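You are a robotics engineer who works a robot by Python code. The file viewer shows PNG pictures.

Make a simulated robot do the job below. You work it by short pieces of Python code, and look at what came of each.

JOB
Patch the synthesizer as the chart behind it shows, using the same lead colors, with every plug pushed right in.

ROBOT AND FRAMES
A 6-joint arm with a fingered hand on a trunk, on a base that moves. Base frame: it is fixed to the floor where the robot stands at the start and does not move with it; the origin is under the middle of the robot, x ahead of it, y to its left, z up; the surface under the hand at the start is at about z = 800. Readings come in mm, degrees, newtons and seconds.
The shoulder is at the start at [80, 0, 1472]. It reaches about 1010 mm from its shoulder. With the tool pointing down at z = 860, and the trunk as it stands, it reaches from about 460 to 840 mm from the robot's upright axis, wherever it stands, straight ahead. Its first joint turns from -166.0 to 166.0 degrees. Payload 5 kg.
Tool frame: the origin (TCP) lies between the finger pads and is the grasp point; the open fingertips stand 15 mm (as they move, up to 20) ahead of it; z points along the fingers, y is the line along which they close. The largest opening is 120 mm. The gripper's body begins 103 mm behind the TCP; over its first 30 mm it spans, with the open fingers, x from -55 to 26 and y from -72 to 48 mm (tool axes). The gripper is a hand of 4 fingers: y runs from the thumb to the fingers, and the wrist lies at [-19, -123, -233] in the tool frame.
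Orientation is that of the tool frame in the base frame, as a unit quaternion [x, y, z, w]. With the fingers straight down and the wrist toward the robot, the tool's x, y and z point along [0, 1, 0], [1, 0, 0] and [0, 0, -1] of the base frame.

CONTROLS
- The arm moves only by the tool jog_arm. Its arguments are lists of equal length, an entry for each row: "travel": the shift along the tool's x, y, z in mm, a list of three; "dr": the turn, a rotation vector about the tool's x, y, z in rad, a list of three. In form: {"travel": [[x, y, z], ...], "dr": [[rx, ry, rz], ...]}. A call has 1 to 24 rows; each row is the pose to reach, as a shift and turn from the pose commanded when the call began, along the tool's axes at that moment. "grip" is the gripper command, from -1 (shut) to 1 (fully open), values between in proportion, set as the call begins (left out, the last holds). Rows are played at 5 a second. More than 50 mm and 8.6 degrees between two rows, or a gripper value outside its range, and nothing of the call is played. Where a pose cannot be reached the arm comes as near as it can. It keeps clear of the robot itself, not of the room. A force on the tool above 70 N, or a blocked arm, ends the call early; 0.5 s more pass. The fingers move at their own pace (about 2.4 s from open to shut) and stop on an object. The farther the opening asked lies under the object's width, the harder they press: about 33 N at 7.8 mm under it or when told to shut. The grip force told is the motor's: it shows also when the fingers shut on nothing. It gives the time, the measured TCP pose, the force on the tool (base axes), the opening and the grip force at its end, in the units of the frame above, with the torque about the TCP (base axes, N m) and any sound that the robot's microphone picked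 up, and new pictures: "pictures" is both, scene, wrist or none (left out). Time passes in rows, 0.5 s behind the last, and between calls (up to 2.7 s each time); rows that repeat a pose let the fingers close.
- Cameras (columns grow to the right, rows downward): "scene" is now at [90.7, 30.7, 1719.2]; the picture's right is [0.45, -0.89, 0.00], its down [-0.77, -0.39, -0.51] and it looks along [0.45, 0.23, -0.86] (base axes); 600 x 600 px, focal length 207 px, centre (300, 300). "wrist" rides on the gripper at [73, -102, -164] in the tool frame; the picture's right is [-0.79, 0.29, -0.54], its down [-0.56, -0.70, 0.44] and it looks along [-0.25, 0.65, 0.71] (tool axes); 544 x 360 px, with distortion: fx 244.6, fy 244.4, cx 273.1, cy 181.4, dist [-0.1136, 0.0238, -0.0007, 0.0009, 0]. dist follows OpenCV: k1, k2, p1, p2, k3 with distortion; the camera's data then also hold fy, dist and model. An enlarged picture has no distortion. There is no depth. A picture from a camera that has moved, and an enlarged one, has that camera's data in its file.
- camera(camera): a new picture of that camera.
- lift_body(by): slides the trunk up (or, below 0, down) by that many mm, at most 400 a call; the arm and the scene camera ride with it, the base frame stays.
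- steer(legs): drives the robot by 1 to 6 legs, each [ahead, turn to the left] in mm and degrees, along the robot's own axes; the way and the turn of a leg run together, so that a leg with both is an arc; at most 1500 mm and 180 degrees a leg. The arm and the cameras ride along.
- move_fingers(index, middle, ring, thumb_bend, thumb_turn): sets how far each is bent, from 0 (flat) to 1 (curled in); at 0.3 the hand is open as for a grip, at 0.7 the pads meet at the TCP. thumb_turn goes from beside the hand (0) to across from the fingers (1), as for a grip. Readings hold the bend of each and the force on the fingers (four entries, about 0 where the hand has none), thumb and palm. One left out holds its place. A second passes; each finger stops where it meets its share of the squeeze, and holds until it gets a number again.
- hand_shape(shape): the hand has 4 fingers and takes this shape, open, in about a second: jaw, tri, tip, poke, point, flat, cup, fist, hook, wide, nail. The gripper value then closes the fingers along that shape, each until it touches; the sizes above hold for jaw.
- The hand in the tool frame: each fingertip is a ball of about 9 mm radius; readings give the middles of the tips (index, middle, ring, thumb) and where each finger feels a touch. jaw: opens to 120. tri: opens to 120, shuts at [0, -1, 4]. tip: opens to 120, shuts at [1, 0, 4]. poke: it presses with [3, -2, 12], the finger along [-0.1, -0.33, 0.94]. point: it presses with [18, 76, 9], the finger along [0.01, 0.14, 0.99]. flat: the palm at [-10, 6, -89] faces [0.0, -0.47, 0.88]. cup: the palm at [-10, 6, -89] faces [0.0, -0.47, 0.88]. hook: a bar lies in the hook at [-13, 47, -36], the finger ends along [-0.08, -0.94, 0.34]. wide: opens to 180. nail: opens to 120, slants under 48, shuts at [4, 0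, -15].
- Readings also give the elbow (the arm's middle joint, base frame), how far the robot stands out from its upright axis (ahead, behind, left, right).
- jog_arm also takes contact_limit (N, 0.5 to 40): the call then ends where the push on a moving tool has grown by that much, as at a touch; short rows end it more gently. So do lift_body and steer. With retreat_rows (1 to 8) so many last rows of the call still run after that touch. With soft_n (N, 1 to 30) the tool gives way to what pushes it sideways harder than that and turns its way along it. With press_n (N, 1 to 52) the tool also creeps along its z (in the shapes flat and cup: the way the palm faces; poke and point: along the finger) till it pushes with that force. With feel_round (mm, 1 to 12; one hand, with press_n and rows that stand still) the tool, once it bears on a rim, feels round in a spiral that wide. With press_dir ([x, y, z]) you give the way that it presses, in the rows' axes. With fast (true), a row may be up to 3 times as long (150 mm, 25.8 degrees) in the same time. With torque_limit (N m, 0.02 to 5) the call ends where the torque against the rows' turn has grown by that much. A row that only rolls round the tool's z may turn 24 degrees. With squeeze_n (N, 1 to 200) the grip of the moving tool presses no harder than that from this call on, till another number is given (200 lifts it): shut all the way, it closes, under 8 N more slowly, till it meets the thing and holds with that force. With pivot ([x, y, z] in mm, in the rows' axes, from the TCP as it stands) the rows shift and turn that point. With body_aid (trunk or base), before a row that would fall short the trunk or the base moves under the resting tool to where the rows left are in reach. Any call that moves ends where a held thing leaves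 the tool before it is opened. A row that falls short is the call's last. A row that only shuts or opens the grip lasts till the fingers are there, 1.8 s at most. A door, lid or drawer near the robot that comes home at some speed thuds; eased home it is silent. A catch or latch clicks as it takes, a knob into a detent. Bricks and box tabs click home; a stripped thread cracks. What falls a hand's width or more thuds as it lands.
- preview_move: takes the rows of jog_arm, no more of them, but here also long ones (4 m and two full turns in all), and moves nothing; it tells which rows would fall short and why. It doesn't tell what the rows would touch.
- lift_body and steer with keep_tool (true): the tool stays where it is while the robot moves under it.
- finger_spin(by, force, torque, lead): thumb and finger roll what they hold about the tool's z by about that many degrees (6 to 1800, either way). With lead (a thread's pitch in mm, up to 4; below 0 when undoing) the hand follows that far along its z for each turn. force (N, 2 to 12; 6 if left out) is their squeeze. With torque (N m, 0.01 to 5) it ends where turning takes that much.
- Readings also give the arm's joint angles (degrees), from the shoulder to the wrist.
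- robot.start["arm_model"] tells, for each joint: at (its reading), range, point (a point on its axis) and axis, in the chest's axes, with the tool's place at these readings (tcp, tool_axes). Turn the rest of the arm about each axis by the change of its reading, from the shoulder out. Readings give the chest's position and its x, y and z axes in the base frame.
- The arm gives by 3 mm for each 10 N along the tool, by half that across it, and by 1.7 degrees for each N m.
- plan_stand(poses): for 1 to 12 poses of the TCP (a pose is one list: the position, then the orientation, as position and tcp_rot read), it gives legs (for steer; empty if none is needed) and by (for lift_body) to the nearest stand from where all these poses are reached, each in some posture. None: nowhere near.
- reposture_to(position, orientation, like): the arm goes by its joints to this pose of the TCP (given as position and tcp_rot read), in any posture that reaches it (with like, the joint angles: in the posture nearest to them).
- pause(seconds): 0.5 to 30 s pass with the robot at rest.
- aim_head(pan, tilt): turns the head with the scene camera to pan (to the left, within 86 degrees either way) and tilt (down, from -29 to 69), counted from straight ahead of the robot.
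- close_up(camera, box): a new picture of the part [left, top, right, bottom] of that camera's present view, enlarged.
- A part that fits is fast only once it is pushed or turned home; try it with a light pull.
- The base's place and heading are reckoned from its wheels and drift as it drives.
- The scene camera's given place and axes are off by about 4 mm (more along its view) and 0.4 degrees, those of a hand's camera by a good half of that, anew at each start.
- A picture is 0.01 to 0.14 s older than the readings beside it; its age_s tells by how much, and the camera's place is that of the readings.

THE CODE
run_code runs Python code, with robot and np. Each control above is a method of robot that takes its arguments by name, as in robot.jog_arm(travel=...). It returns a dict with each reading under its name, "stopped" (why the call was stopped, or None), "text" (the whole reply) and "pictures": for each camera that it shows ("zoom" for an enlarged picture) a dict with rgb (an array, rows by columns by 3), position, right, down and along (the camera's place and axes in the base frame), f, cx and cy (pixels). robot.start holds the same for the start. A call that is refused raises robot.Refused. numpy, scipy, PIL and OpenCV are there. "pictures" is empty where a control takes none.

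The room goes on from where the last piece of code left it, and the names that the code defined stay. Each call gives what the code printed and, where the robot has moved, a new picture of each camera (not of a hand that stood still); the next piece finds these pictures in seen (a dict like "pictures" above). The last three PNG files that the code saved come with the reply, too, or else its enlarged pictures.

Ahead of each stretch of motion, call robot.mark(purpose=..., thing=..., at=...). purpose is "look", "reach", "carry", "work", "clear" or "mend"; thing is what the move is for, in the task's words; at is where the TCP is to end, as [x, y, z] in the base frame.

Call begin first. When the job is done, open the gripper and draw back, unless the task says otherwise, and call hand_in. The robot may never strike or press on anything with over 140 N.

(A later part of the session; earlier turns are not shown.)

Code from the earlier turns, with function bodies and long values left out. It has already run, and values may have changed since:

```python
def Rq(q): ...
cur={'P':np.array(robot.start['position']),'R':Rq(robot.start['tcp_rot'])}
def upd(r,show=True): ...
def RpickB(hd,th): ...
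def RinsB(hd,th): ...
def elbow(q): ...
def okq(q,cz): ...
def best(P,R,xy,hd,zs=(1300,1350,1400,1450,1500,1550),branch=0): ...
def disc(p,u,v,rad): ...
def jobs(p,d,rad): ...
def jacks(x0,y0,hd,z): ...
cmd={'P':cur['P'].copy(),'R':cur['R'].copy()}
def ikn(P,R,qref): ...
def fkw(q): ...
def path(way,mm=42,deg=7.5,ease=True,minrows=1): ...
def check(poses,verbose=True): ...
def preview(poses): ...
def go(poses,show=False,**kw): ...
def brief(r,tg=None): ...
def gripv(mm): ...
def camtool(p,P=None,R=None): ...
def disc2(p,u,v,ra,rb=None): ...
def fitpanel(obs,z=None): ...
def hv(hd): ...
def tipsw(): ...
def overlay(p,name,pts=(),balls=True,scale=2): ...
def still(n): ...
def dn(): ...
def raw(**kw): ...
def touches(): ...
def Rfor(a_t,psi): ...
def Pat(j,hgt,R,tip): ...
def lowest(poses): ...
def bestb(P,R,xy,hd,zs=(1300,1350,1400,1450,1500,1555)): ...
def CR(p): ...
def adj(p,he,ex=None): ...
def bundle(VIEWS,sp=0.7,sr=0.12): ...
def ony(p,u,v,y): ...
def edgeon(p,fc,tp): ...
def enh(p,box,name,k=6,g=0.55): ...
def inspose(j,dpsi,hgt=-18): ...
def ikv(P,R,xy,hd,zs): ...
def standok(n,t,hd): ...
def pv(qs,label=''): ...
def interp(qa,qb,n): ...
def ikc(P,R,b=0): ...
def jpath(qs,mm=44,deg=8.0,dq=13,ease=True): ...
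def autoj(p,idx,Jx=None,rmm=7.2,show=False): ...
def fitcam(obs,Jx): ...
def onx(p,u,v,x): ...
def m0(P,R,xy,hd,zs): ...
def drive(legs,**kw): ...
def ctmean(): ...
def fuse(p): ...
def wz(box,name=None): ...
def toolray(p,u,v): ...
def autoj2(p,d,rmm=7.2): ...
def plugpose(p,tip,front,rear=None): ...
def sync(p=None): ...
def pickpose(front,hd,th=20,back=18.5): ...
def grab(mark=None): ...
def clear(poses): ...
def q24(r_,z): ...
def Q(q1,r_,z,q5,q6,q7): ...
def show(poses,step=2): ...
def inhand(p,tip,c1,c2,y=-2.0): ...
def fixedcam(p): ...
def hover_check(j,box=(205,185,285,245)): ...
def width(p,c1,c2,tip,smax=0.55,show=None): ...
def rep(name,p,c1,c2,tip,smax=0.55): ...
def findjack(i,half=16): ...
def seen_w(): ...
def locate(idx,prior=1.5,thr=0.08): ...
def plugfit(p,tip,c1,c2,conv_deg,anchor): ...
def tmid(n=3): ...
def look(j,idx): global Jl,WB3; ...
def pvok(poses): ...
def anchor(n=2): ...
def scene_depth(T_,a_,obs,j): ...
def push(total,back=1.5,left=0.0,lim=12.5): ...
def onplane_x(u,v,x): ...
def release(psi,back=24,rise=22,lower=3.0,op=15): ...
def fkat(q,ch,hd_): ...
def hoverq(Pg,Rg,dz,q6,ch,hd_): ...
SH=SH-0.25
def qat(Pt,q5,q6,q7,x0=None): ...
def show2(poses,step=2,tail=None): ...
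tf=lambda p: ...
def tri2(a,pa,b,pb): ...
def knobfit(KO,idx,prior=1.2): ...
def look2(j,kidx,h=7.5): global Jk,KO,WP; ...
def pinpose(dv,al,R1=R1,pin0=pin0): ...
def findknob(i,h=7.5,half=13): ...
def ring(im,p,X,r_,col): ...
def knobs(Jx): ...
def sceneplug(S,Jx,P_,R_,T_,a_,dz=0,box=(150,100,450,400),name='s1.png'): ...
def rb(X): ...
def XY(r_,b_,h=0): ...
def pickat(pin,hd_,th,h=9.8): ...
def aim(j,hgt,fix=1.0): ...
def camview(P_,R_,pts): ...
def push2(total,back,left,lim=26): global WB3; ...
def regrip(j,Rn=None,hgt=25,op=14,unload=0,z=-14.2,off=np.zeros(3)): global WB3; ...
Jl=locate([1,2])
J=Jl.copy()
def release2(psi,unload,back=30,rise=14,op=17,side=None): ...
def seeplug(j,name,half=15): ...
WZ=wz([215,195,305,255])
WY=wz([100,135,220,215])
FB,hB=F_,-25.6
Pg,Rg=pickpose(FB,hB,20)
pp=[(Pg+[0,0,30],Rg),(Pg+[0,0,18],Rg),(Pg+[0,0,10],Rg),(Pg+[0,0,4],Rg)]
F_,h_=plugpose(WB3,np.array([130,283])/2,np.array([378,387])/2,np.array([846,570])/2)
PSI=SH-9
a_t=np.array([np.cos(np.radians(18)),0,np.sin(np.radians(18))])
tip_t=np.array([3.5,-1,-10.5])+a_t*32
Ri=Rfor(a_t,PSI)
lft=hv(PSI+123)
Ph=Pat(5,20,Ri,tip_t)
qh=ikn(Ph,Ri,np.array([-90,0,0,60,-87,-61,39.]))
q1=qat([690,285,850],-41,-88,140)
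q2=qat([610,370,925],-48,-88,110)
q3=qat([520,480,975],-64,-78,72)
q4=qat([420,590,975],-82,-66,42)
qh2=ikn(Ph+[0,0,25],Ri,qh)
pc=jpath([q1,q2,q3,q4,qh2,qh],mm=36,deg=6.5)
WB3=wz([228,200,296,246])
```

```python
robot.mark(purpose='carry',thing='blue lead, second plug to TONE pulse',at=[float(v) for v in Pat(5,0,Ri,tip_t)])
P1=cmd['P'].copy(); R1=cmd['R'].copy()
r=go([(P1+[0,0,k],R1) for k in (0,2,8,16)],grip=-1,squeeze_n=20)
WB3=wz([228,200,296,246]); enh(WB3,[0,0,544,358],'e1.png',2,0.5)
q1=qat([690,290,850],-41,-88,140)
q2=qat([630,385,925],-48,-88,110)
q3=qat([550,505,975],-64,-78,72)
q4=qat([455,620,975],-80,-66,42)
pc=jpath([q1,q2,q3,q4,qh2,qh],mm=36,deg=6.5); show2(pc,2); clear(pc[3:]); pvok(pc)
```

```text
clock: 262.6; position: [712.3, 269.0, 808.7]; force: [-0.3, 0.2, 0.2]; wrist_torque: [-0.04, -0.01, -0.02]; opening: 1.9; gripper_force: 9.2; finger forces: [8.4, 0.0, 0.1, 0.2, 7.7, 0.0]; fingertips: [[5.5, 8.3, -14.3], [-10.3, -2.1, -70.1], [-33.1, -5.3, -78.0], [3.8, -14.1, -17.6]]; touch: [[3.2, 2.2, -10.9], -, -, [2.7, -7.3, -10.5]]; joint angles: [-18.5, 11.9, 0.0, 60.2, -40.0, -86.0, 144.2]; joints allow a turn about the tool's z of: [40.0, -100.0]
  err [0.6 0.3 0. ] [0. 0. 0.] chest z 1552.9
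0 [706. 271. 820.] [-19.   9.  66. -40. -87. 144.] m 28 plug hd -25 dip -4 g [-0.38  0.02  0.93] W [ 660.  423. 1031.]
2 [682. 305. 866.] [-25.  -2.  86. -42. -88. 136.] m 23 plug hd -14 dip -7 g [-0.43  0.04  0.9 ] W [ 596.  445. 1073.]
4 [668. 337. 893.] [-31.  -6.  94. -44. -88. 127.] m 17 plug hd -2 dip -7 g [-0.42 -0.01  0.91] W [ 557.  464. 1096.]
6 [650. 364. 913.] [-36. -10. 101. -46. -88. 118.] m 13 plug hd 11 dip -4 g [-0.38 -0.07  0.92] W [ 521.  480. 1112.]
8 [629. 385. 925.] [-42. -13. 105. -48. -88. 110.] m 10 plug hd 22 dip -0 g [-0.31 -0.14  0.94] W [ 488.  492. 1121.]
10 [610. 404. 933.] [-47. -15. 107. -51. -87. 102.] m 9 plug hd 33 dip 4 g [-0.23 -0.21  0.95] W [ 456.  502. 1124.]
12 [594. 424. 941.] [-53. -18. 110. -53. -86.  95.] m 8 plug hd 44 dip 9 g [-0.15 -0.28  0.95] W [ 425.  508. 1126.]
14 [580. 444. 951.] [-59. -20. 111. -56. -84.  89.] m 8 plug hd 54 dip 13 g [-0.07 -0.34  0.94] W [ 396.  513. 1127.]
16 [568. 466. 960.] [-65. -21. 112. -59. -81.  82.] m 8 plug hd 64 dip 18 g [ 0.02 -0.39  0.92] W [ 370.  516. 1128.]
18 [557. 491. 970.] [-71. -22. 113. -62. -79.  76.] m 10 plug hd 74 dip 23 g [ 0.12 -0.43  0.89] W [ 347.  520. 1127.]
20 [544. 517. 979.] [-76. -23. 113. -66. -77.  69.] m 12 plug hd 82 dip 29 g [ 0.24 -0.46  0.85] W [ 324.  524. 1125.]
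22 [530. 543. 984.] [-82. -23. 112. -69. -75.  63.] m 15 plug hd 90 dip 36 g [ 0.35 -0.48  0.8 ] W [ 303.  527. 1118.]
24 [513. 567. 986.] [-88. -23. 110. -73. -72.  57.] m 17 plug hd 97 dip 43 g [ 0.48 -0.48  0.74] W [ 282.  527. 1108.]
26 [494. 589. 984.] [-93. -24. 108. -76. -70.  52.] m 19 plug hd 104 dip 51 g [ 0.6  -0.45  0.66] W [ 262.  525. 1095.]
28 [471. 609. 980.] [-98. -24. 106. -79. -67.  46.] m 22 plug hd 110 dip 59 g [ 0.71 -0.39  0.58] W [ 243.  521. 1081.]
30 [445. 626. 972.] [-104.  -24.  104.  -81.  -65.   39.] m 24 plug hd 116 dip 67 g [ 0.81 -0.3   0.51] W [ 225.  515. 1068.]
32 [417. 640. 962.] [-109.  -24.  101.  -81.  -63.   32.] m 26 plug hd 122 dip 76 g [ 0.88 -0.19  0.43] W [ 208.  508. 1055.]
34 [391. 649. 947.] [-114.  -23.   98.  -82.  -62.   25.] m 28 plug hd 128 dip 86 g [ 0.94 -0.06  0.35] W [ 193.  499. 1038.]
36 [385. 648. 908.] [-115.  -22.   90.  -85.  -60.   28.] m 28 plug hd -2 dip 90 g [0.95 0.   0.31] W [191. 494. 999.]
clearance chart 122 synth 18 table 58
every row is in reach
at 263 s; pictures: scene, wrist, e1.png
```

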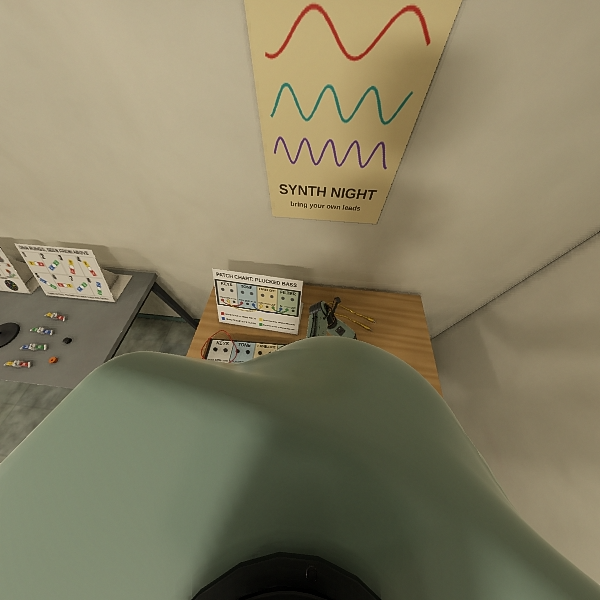

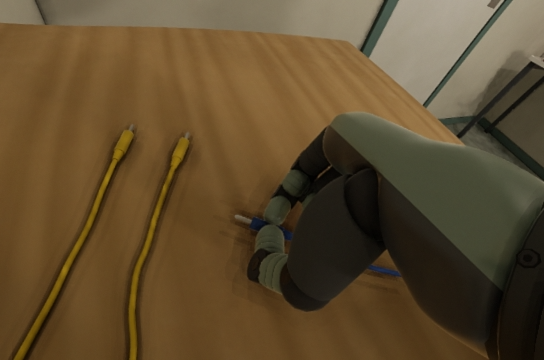

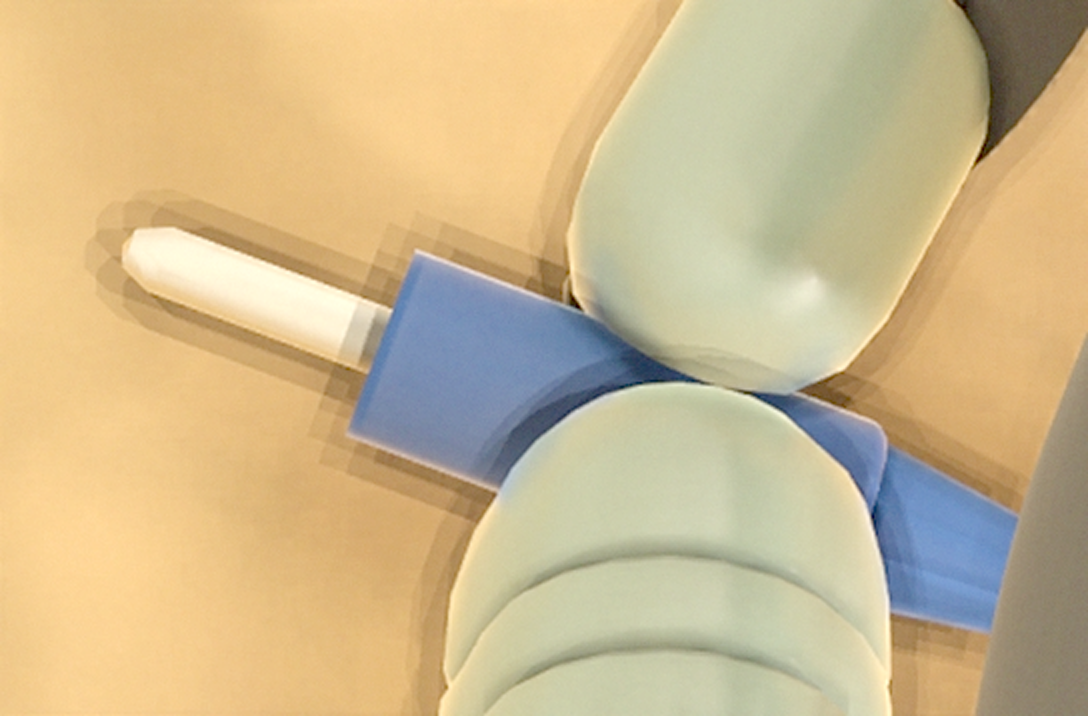

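```python
r=go(pc[:24])
WB3=wz([228,200,296,246]); enh(WB3,[0,0,544,358],'e1.png',2,0.5)
```

```text
clock: 267.9; position: [523.5, 554.8, 985.3]; force: [-0.6, 0.5, -0.7]; wrist_torque: [0.02, 0.03, 0.02]; opening: 0.8; gripper_force: 9.1; finger forces: [8.7, 0.0, 0.0, 0.0, 8.1, 0.0]; fingertips: [[5.5, 8.3, -14.3], [-10.9, -1.6, -69.5], [-33.1, -5.3, -78.0], [3.8, -12.1, -16.6]]; touch: [[1.8, 2.8, -8.2], -, -, [1.8, -7.1, -9.2]]; joint angles: [-84.4, -23.4, 0.0, 111.6, -70.8, -73.0, 59.9]; joints allow a turn about the tool's z of: [70.0, -50.0]
  err [ 1.54 -0.09  0.26] [-0.01  0.13  0.02] chest z 1553.0
at 268 s; pictures: scene, wrist, e1.png
```

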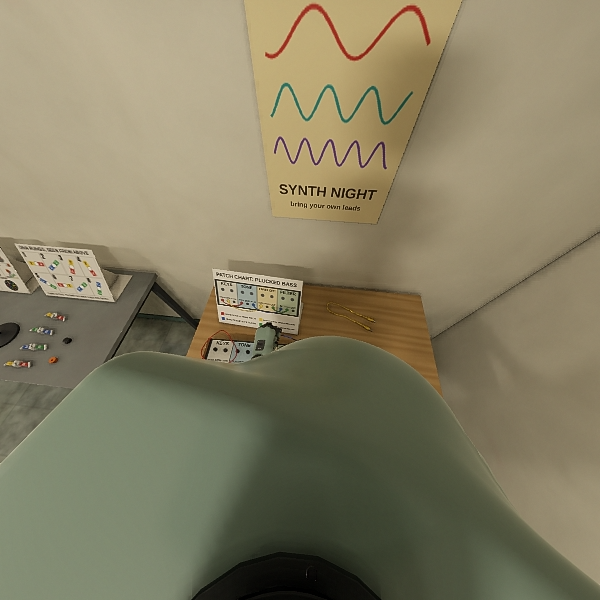

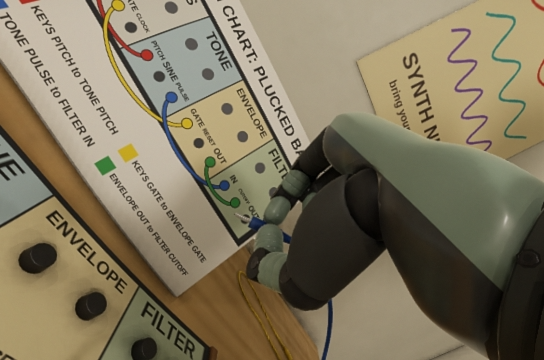

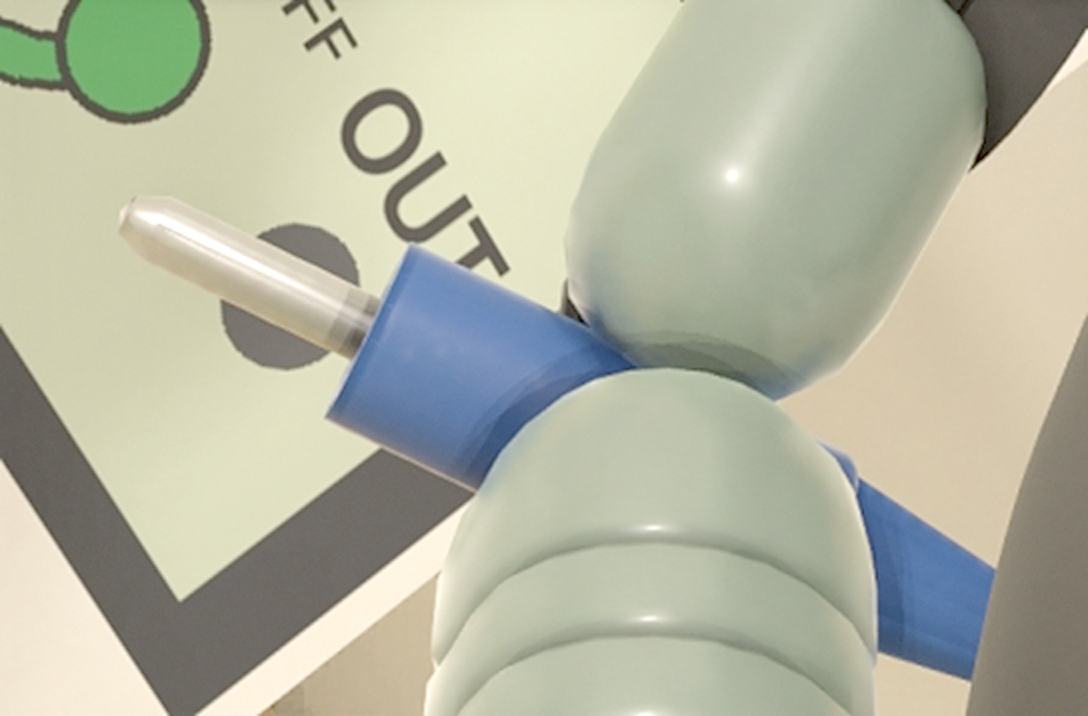

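```python
for cv_ in (0,3,6): T_,a_=plugfit(WB3,np.array([120,213])/2,np.array([411,243])/2,np.array([328,417])/2,cv_,anchor(1))
```

```text
touch mid [ 1.8  -2.15 -8.7 ] spacing 10.0 out 0.0
a [0.96 0.03 0.29] theta 17.0 tip [32.76 -1.01  0.63] front [19.32 -1.42 -3.48] tip len 14.1 pinch behind front 18.3 miss 0.2
touch mid [ 1.8  -2.15 -8.7 ] spacing 10.0 out 0.0
a [0.94 0.06 0.33] theta 19.6 tip [32.42 -0.15  2.06] front [19.07 -0.95 -2.7 ] tip len 14.2 pinch behind front 18.3 miss 0.2
touch mid [ 1.8  -2.15 -8.7 ] spacing 10.0 out 0.0
a [0.92 0.08 0.38] theta 22.2 tip [32.07  0.73  3.54] front [18.8  -0.44 -1.87] tip len 14.4 pinch behind front 18.4 miss 0.2
at 268 s; pictures: none, as the robot has not moved
```

```python
T_,a_=plugfit(WB3,np.array([120,213])/2,np.array([411,243])/2,np.array([328,417])/2,2,anchor(1))
tip_t=T_; a_t=a_/np.linalg.norm(a_)
Ri=Rfor(a_t,PSI); Ph=Pat(5,20,Ri,tip_t); qh=ikn(Ph,Ri,qh); qh2=ikn(Ph+[6,0,28],Ri,qh)
pc=jpath([q4,qh2,qh],mm=34,deg=6.5); pc=pc+[pc[-1]]; show2(pc,3); clear(pc)
if pvok(pc):
    r=go(pc); look(5,[2,4,6,7])
```

```text
touch mid [ 1.8  -2.15 -8.7 ] spacing 10.0 out 0.0
a [0.95 0.05 0.32] theta 18.7 tip [32.53 -0.43  1.59] front [19.15 -1.1  -2.94] tip len 14.1 pinch behind front 18.3 miss 0.2
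0 [518. 561. 985.] [-86. -23. 111. -72. -73.  59.] m 16 plug hd 92 dip 40 g [ 0.45 -0.48  0.75] W [ 287.  527. 1110.]
3 [488. 594. 985.] [-94. -24. 108. -77. -69.  51.] m 20 plug hd 101 dip 51 g [ 0.63 -0.45  0.64] W [ 257.  524. 1091.]
6 [452. 621. 974.] [-102.  -24.  104.  -80.  -66.   41.] m 23 plug hd 109 dip 63 g [ 0.78 -0.33  0.53] W [ 230.  517. 1071.]
9 [418. 640. 959.] [-108.  -24.  102.  -80.  -62.   28.] m 26 plug hd 118 dip 77 g [ 0.9  -0.14  0.42] W [ 210.  509. 1056.]
12 [385. 649. 922.] [-114.  -23.   95.  -81.  -60.   20.] m 28 plug hd -66 dip 89 g [0.95 0.06 0.32] W [ 192.  499. 1022.]
14 [383. 649. 906.] [-115.  -21.   91.  -82.  -60.   24.] m 27 plug hd 1 dip 90 g [0.95 0.05 0.32] W [ 188.  500. 1005.]
clearance chart 174 synth 16 table 63
every row is in reach
clock: 271.2; position: [384.4, 648.5, 907.8]; force: [0.0, -0.2, -0.5]; wrist_torque: [0.02, -0.01, -0.01]; opening: 0.5; gripper_force: 8.5; finger forces: [10.7, 0.0, 0.0, 0.1, 10.3, 0.0]; fingertips: [[5.5, 8.3, -14.3], [-10.9, -1.6, -69.5], [-33.1, -5.3, -78.0], [3.8, -12.1, -16.6]]; touch: [[0.7, 2.1, -7.4], -, -, [0.8, -7.0, -9.3]]; joint angles: [-114.7, -21.6, 0.0, 91.6, -82.1, -59.9, 23.4]; joints allow a turn about the tool's z of: [90.0, -160.0]
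  err [ 1.86 -0.48  1.71] [ 0.15  0.2  -0.03] chest z 1553.0
  jack 2 score 0.67 off (left,vert) [-1.32 -0.63]
  jack 4 score 0.44 off (left,vert) [-1.06 -0.49]
  jack 6 score 0.49 off (left,vert) [-0.56 -0.34]
  jack 7 score 0.39 off (left,vert) [-0.47 -0.31]
  fit [ 0.97  0.42 -0.52 -0.06  0.01 -0.16] cost 2.5 res [ 0.16  0.13  0.05 -0.52 -0.78  0.8   0.44 -0.27]
tip-J [ 0.82  0.04 22.79] depth 0.6 left -0.5 tip expected at px [119.33 213.1 ]
at 272 s; pictures: scene, wrist, e1.png
```

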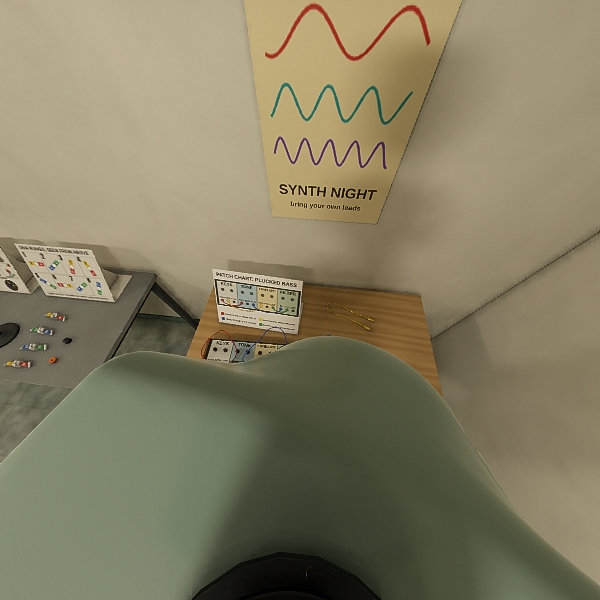

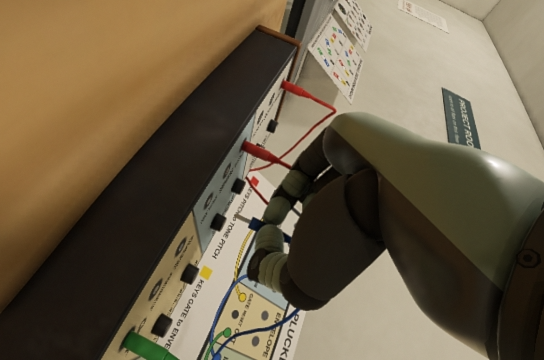

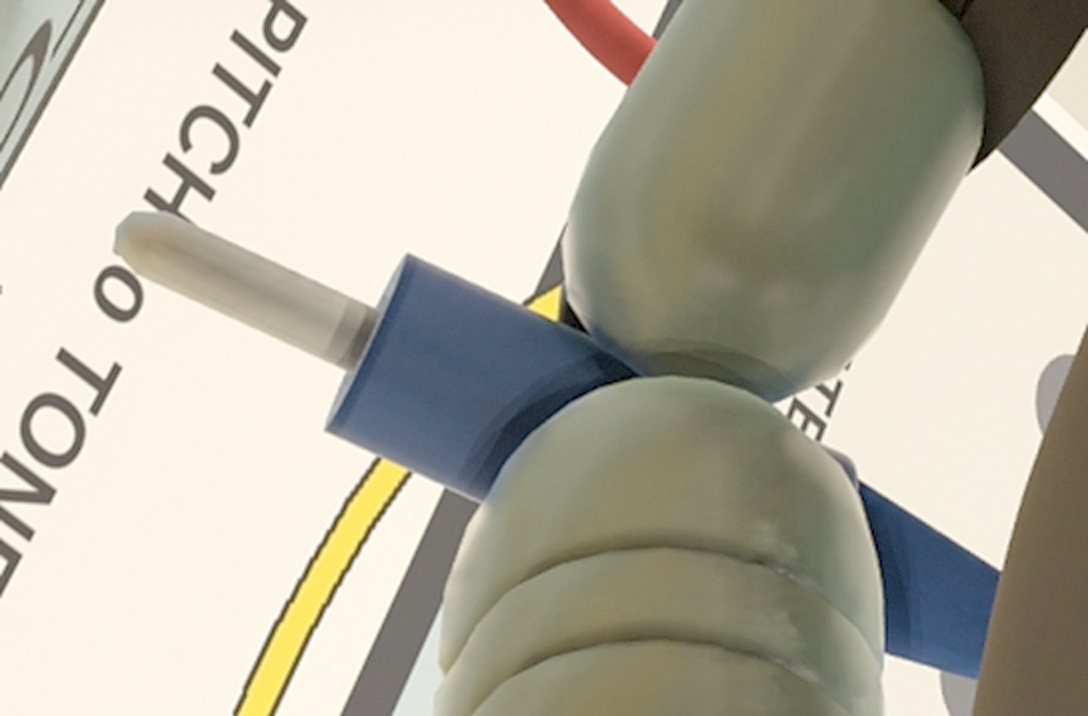

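```python
enh(WB3,[130,105,250,235],'e1.png',7,0.5)
seeplug(3,'e2.png',12); seeplug(0,'e3.png',10)
```

```text
3 [249.91 146.88]
0 [287.55  84.89]
at 272 s; pictures: e1.png, e2.png, e3.png
```

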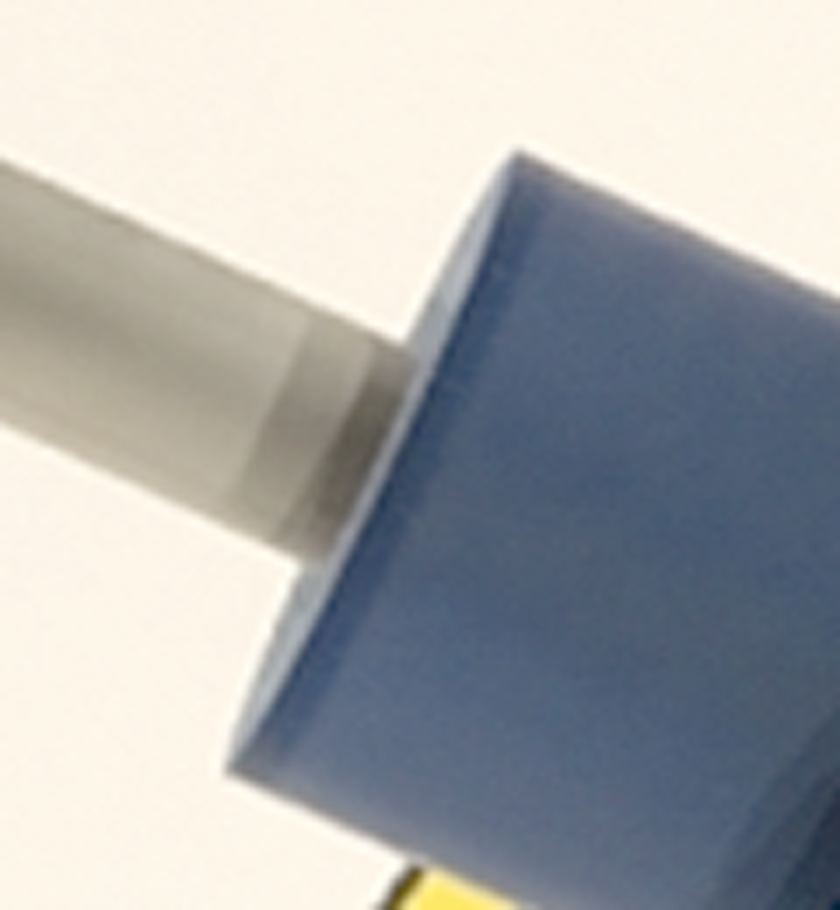

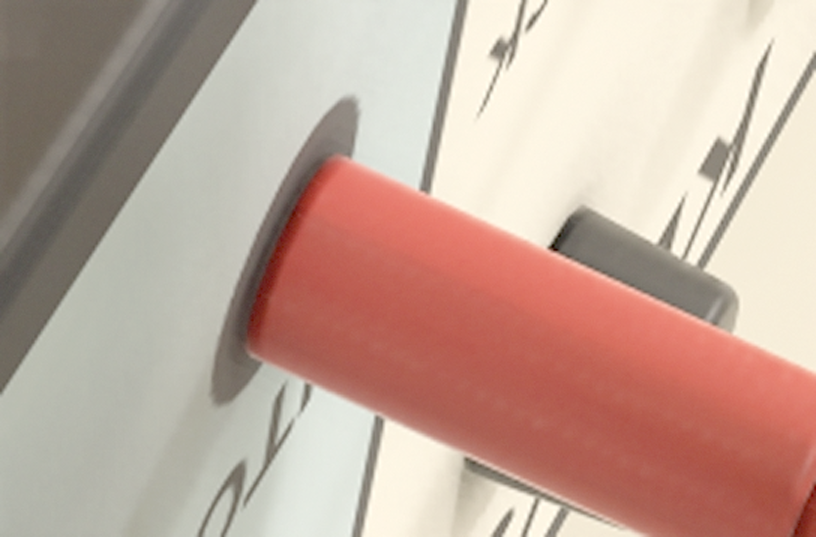

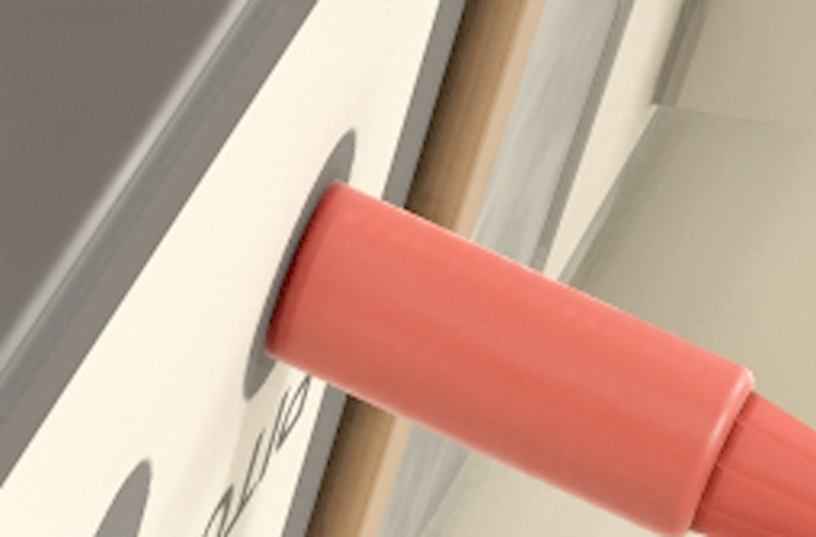

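```python
T_,a_=plugfit(WB3,np.array([115,235])/2,np.array([408,255])/2,np.array([328,430])/2,-3.7,anchor(1))
tip_t=T_; a_t=a_/np.linalg.norm(a_); J=Jl.copy()
print('world axis',WB3['TR']@a_t)
for fx in (1,0.6,0.3):
    Pn,Rn=aim(5,2.7,fx); print(fx,Pn,'cam',Pn+Rn@np.array([73,-102,-164.])); clear([(Pn,Rn)])
```

```text
touch mid [ 0.75 -2.45 -8.35] spacing 9.3 out 1.0
a [ 0.97 -0.03  0.26] theta 14.9 tip [32.53 -2.43  0.26] front [19.05 -1.97 -3.32] tip len 14.0 pinch behind front 18.9 miss 1.3
world axis [-0.06 -0.09 -0.99]
1 [380.88 648.37 886.33] cam [220.88 521.87 854.27]
clearance chart 204 synth -3 table 23
0.6 [381.6  649.47 886.03] cam [220.96 521.99 862.07]
clearance chart 204 synth -3 table 31
0.3 [382.14 650.28 885.78] cam [221.14 522.25 867.92]
clearance chart 204 synth -3 table 37
at 272 s; pictures: none, as the robot has not moved
```

```python
Pn,Rn=aim(5,2.7,0.7)
pp=path([(Pn,Rn)],mm=7,deg=2,minrows=3); r=go(pp+[pp[-1]])
look(5,[2,4,6,7])
```

```text
clock: 273.0; position: [382.9, 649.1, 887.5]; force: [-1.1, 0.7, -0.5]; wrist_torque: [0.03, -0.02, -0.01]; opening: 0.8; gripper_force: 9.2; finger forces: [9.2, 0.1, 0.0, 0.0, 8.7, 0.0]; fingertips: [[5.5, 8.3, -14.3], [-10.9, -1.6, -69.5], [-33.1, -5.3, -78.0], [2.5, -13.4, -17.6]]; touch: [[0.5, 2.5, -7.0], -, -, [1.0, -6.5, -8.4]]; joint angles: [-116.5, -19.4, 0.0, 83.2, -89.3, -62.2, 33.6]; joints allow a turn about the tool's z of: [70.0, -170.0]
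  err [ 1.48 -0.09  1.39] [0.05 0.21 0.09] chest z 1553.0
  jack 2 score 0.51 off (left,vert) [ 0.56 -0.39]
  jack 4 score 0.33 off (left,vert) [ 0.21 -0.6 ]
  jack 6 score 0.23 off (left,vert) [-0.29 -0.6 ]
  jack 7 score 0.40 off (left,vert) [-0.15 -0.57]
  fit [ 0.14 -0.98 -0.57  0.07  0.06  0.26] cost 6.2 res [-0.52 -0.16  0.28  0.64  0.97 -2.42 -0.61  0.43]
tip-J [-0.4   0.3   2.88] depth -0.1 left 0.5 tip expected at px [114.48 235.23]
at 273 s; pictures: scene, wrist, e1.png
```

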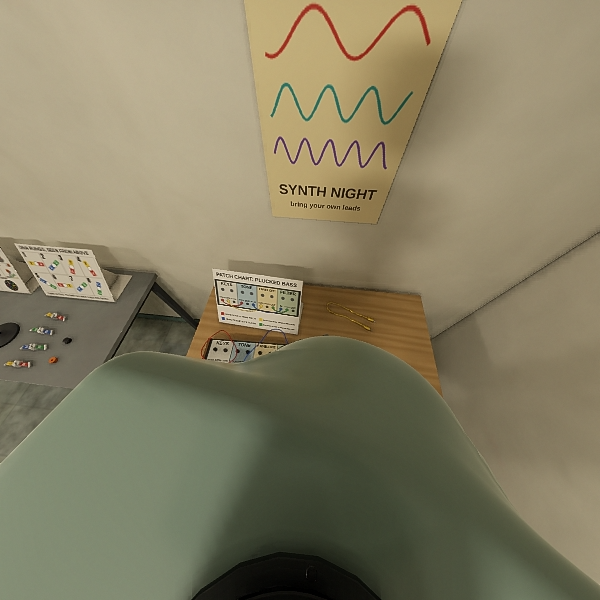

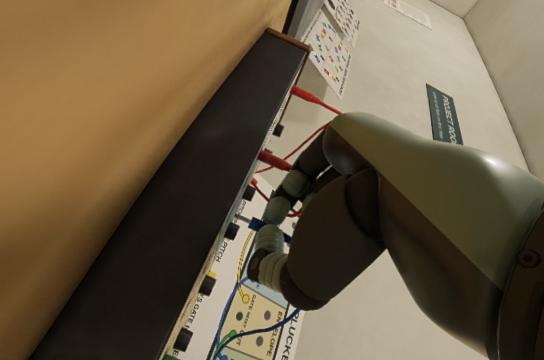

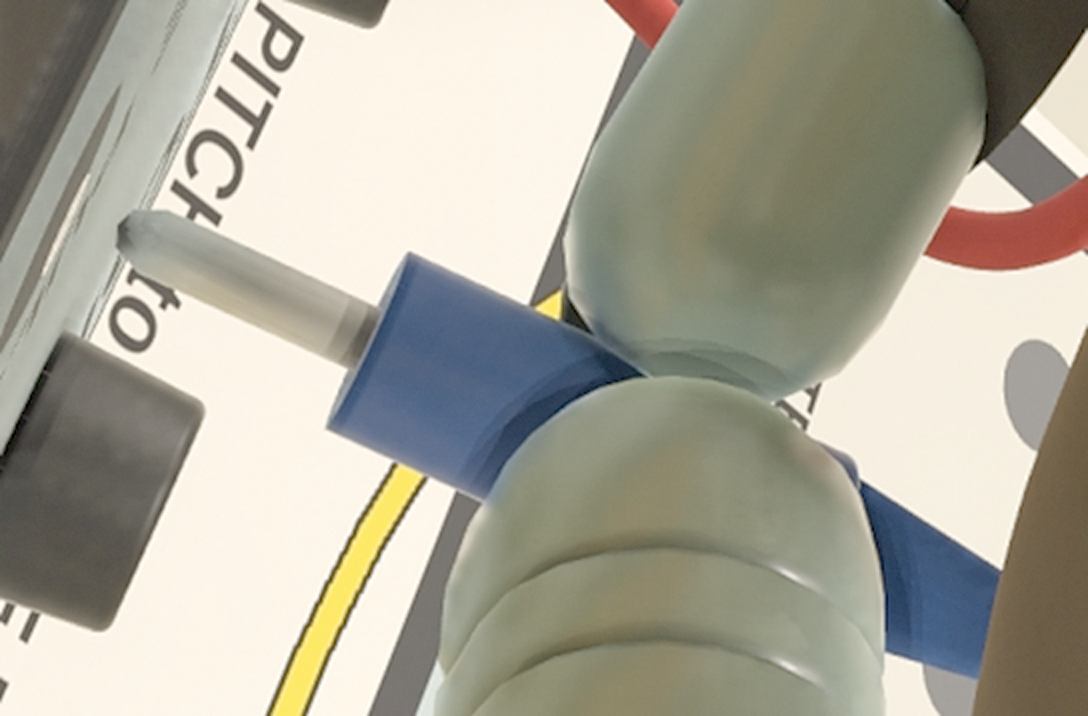

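```python
robot.mark(purpose='work',thing='blue plug into TONE pulse',at=[float(v) for v in cmd['P']-[0,0,16]])
P1=cmd['P']-lft*0.35; R1=cmd['R'].copy()
r=go([(P1-[0,0,k],R1) for k in (1.2,2.8,4.7,4.7)])
WB3=wz([228,200,296,246]); enh(WB3,[0,0,544,358],'e1.png',2,0.5)
```

```text
clock: 274.3; position: [383.8, 649.4, 883.3]; force: [0.5, -0.1, -0.3]; wrist_torque: [-0.03, 0.01, 0.01]; opening: 0.8; gripper_force: 9.2; finger forces: [9.1, 0.0, 0.0, 0.0, 8.7, 0.0]; fingertips: [[5.5, 8.3, -14.3], [-10.9, -1.6, -69.5], [-33.1, -5.3, -78.0], [2.5, -13.4, -17.6]]; touch: [[1.6, 1.7, -7.0], -, -, [1.9, -7.2, -9.6]]; joint angles: [-116.5, -19.1, 0.0, 82.1, -89.7, -62.2, 34.5]; joints allow a turn about the tool's z of: [60.0, -170.0]
  err [2.15 0.47 1.89] [0.05 0.21 0.09] chest z 1553.0
at 274 s; pictures: scene, wrist, e1.png
```

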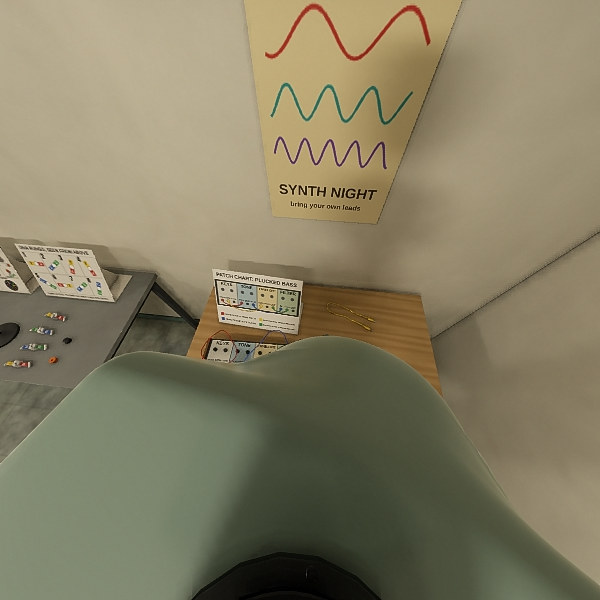

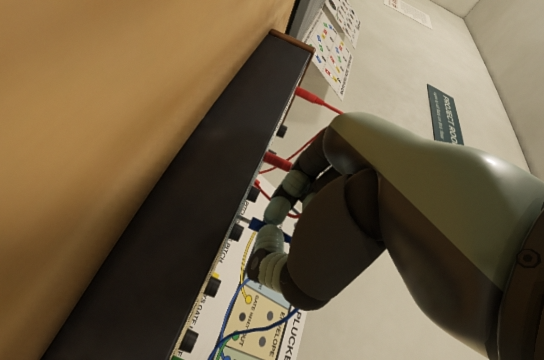

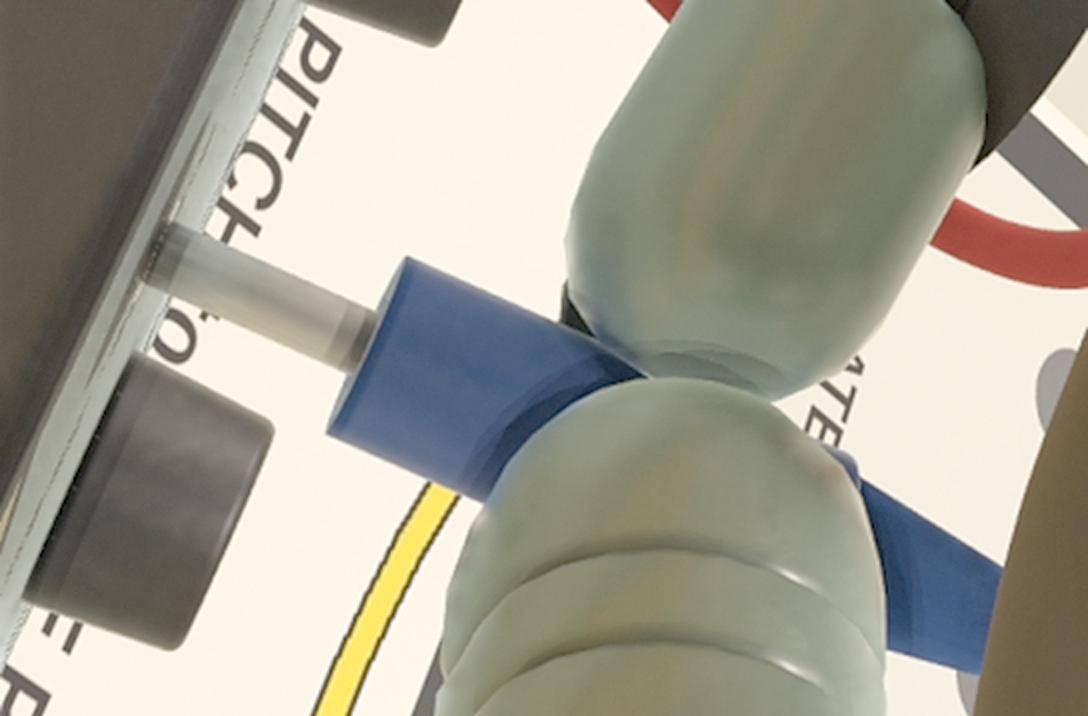

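```python
P1=cmd['P'].copy(); R1=cmd['R'].copy()
r=go([(P1-[0,0,k]-lft*0.5*min(1,k/3),R1) for k in (1.6,3.2,4.8,6.5,6.5)])
WB3=wz([228,200,296,246]); enh(WB3,[0,0,544,358],'e1.png',2,0.5)
```

```text
clock: 275.9; position: [381.5, 648.3, 875.4]; force: [-0.8, 1.0, -1.2]; wrist_torque: [-0.03, 0.01, 0.01]; opening: 0.2; gripper_force: 10.3; finger forces: [15.3, 0.1, 0.0, 0.0, 15.6, 0.0]; fingertips: [[5.5, 8.3, -14.3], [-10.9, -1.6, -69.5], [-33.1, -5.3, -78.0], [2.6, -13.8, -15.6]]; touch: [[-0.2, 2.1, -6.6], -, -, [-2.3, -8.3, -6.8]]; joint angles: [-116.8, -18.6, 0.0, 80.3, -90.2, -62.5, 35.9]; joints allow a turn about the tool's z of: [60.0, -170.0]
  err [-0.48 -0.26  0.49] [0.05 0.21 0.09] chest z 1552.9
at 276 s; pictures: scene, wrist, e1.png
```

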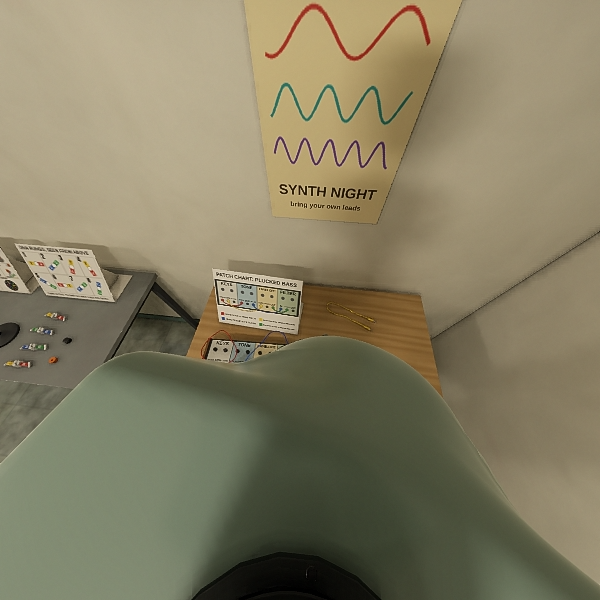

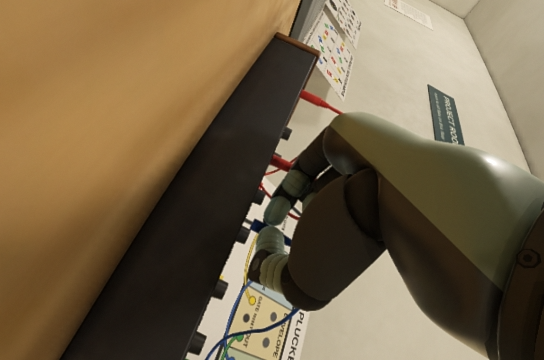

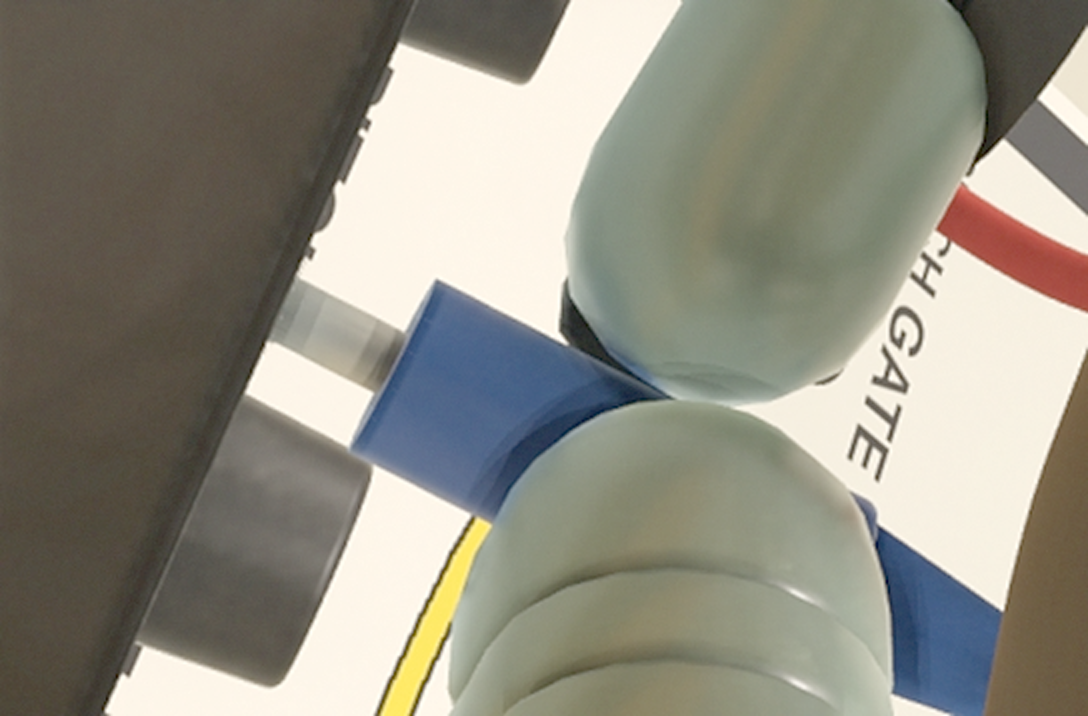

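```python
off=WB3['TP']-cmd['P']; print(off,Jl[5]-J[5])
off=0.5*off+0.5*np.array([1.25,-0.1,1.4])
J=0.5*(J+Jl)
regrip(5,Rfor([0.915,-0.115,0.385],PSI),op=15,off=off)
```

```text
[-0.18  0.28  1.27] [-0.41 -0.29 -0.58]
shift [6.31 1.45 0.48]
clock: 278.3; position: [389.7, 649.3, 877.2]; force: [-1.0, -0.3, -0.4]; wrist_torque: [0.0, 0.01, -0.01]; opening: 15.1; gripper_force: 0.0; finger forces: [0.1, 0.1, 0.0, 0.0, 0.1, 0.0]; fingertips: [[5.2, 16.5, -14.0], [-12.1, -4.7, -56.0], [-32.7, -8.4, -64.9], [2.2, -17.8, -16.1]]; joint angles: [-111.7, -21.2, 0.0, 84.4, -91.3, -55.2, 42.8]; joints allow a turn about the tool's z of: [80.0, -200.0]
  err [ 1.41 -0.71  1.81] [-0.01  0.2  -0.12] chest z 1553.0
axis in tool [  3.69  -1.73 -15.02]
at 278 s; pictures: scene, wrist, e1.png
```

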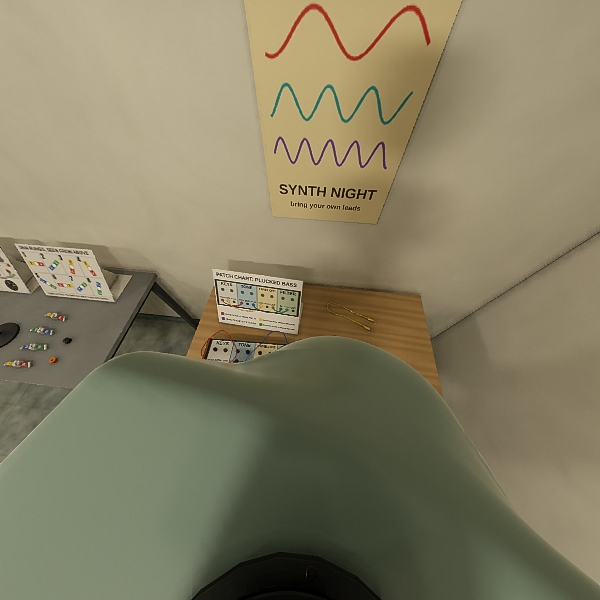

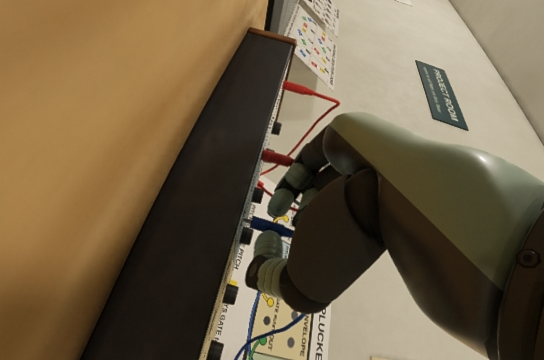

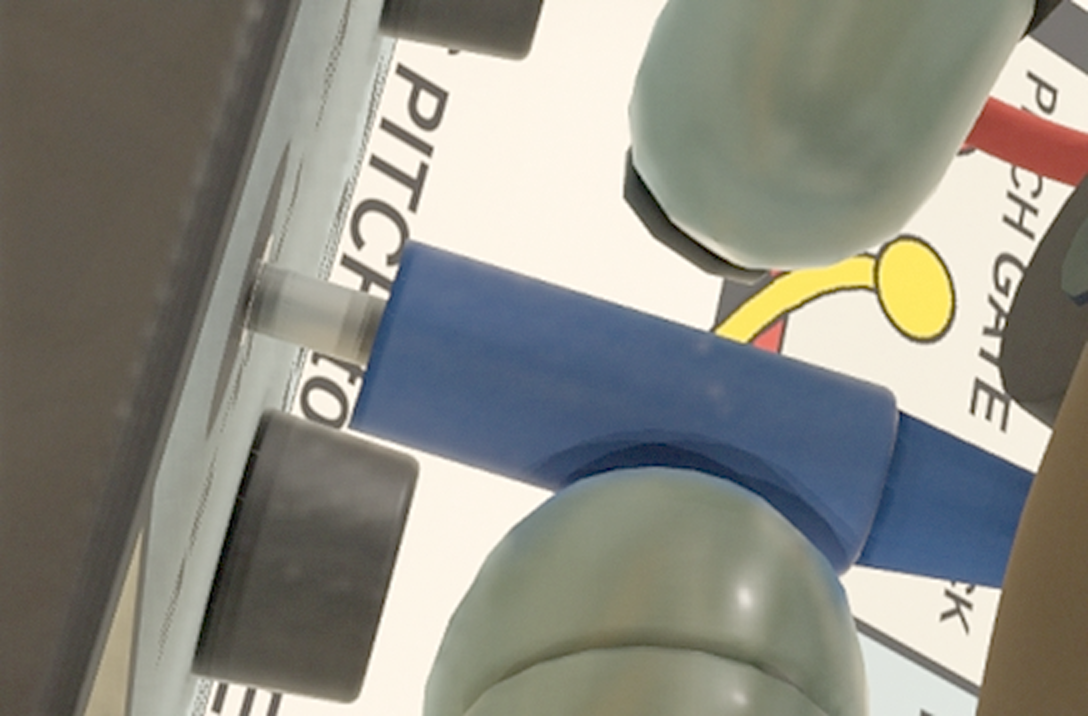

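```python
P1=cmd['P'].copy(); R1=cmd['R'].copy()
r=go([(P1,R1)]*5,grip=-1,squeeze_n=26)
WB3=wz([228,200,296,246]); enh(WB3,[0,0,544,358],'e1.png',2,0.5)
```

```text
clock: 280.2; position: [389.9, 649.2, 877.0]; force: [1.3, -1.7, -0.1]; mean force: [0.38, -0.23, 0.29]; wrist_torque: [0.01, 0.0, 0.0]; opening: 3.4; gripper_force: 25.6; finger forces: [22.4, 0.0, 0.1, 0.0, 22.8, 0.0]; fingertips: [[5.2, 8.9, -15.5], [-11.9, -4.3, -69.3], [-32.6, -6.6, -76.4], [2.7, -12.9, -18.3]]; touch: [[5.1, 3.9, -15.2], -, -, [3.1, -6.2, -16.3]]; joint angles: [-111.7, -21.1, 0.0, 84.3, -91.5, -55.3, 42.9]; joints allow a turn about the tool's z of: [80.0, -200.0]
  err [ 1.61 -0.81  1.61] [ 0.    0.14 -0.12] chest z 1553.0
at 280 s; pictures: scene, wrist, e1.png
```

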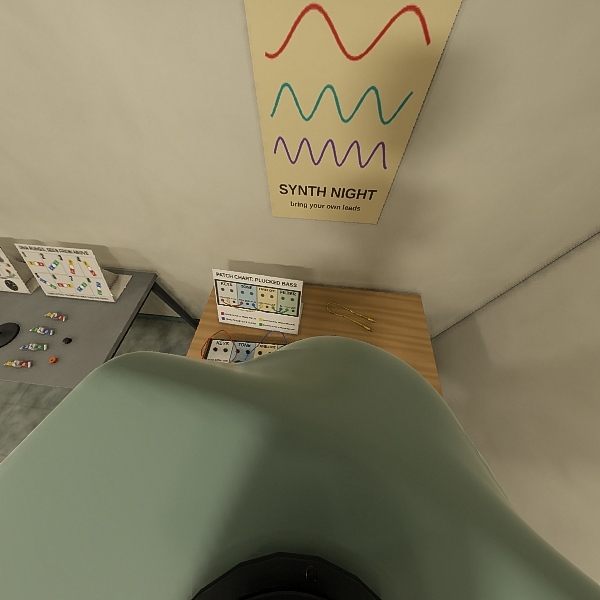

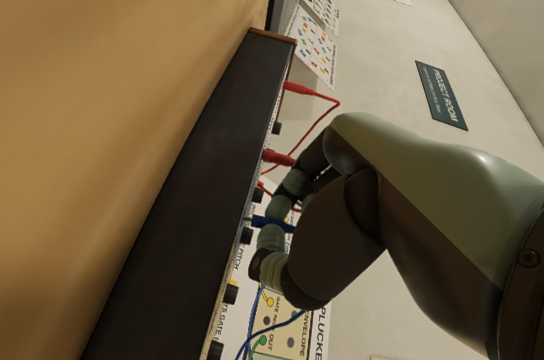

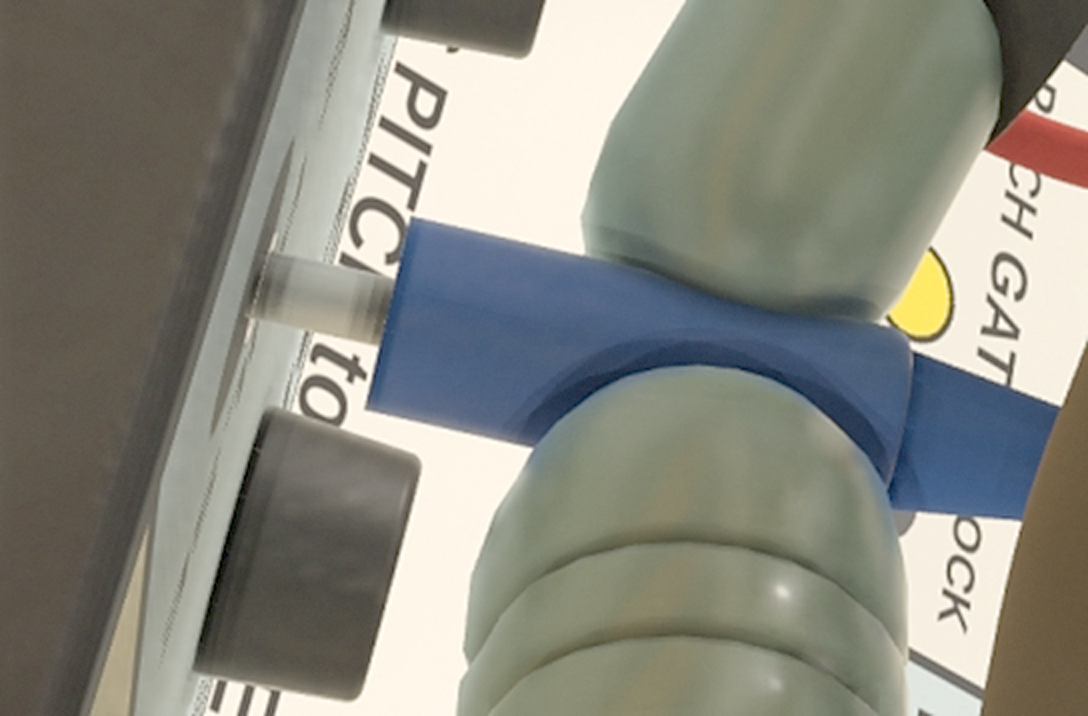

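```python
r=push2(12.5,1.0,-3.3,lim=26)
```

```text
clock: 281.9; position: [388.8, 648.8, 868.2]; force: [-1.2, 2.0, 11.7]; wrist_torque: [0.04, 0.15, -0.05]; opening: 3.5; gripper_force: 25.9; finger forces: [25.2, 0.0, 0.0, 0.0, 22.0, 0.1]; fingertips: [[5.5, 9.3, -15.6], [-11.2, -2.7, -68.3], [-33.0, -4.5, -77.9], [2.6, -12.0, -18.4]]; touch: [[5.1, 5.1, -15.0], -, -, [1.9, -4.3, -17.2]]; joint angles: [-111.5, -20.6, 0.0, 82.1, -93.0, -55.1, 45.4]; joints allow a turn about the tool's z of: [70.0, -190.0]; heard: snap
  err [-0.94  1.92  5.31] [ 0.4   0.33 -0.12] chest z 1552.3
at 282 s; pictures: scene, wrist, e1.png
```

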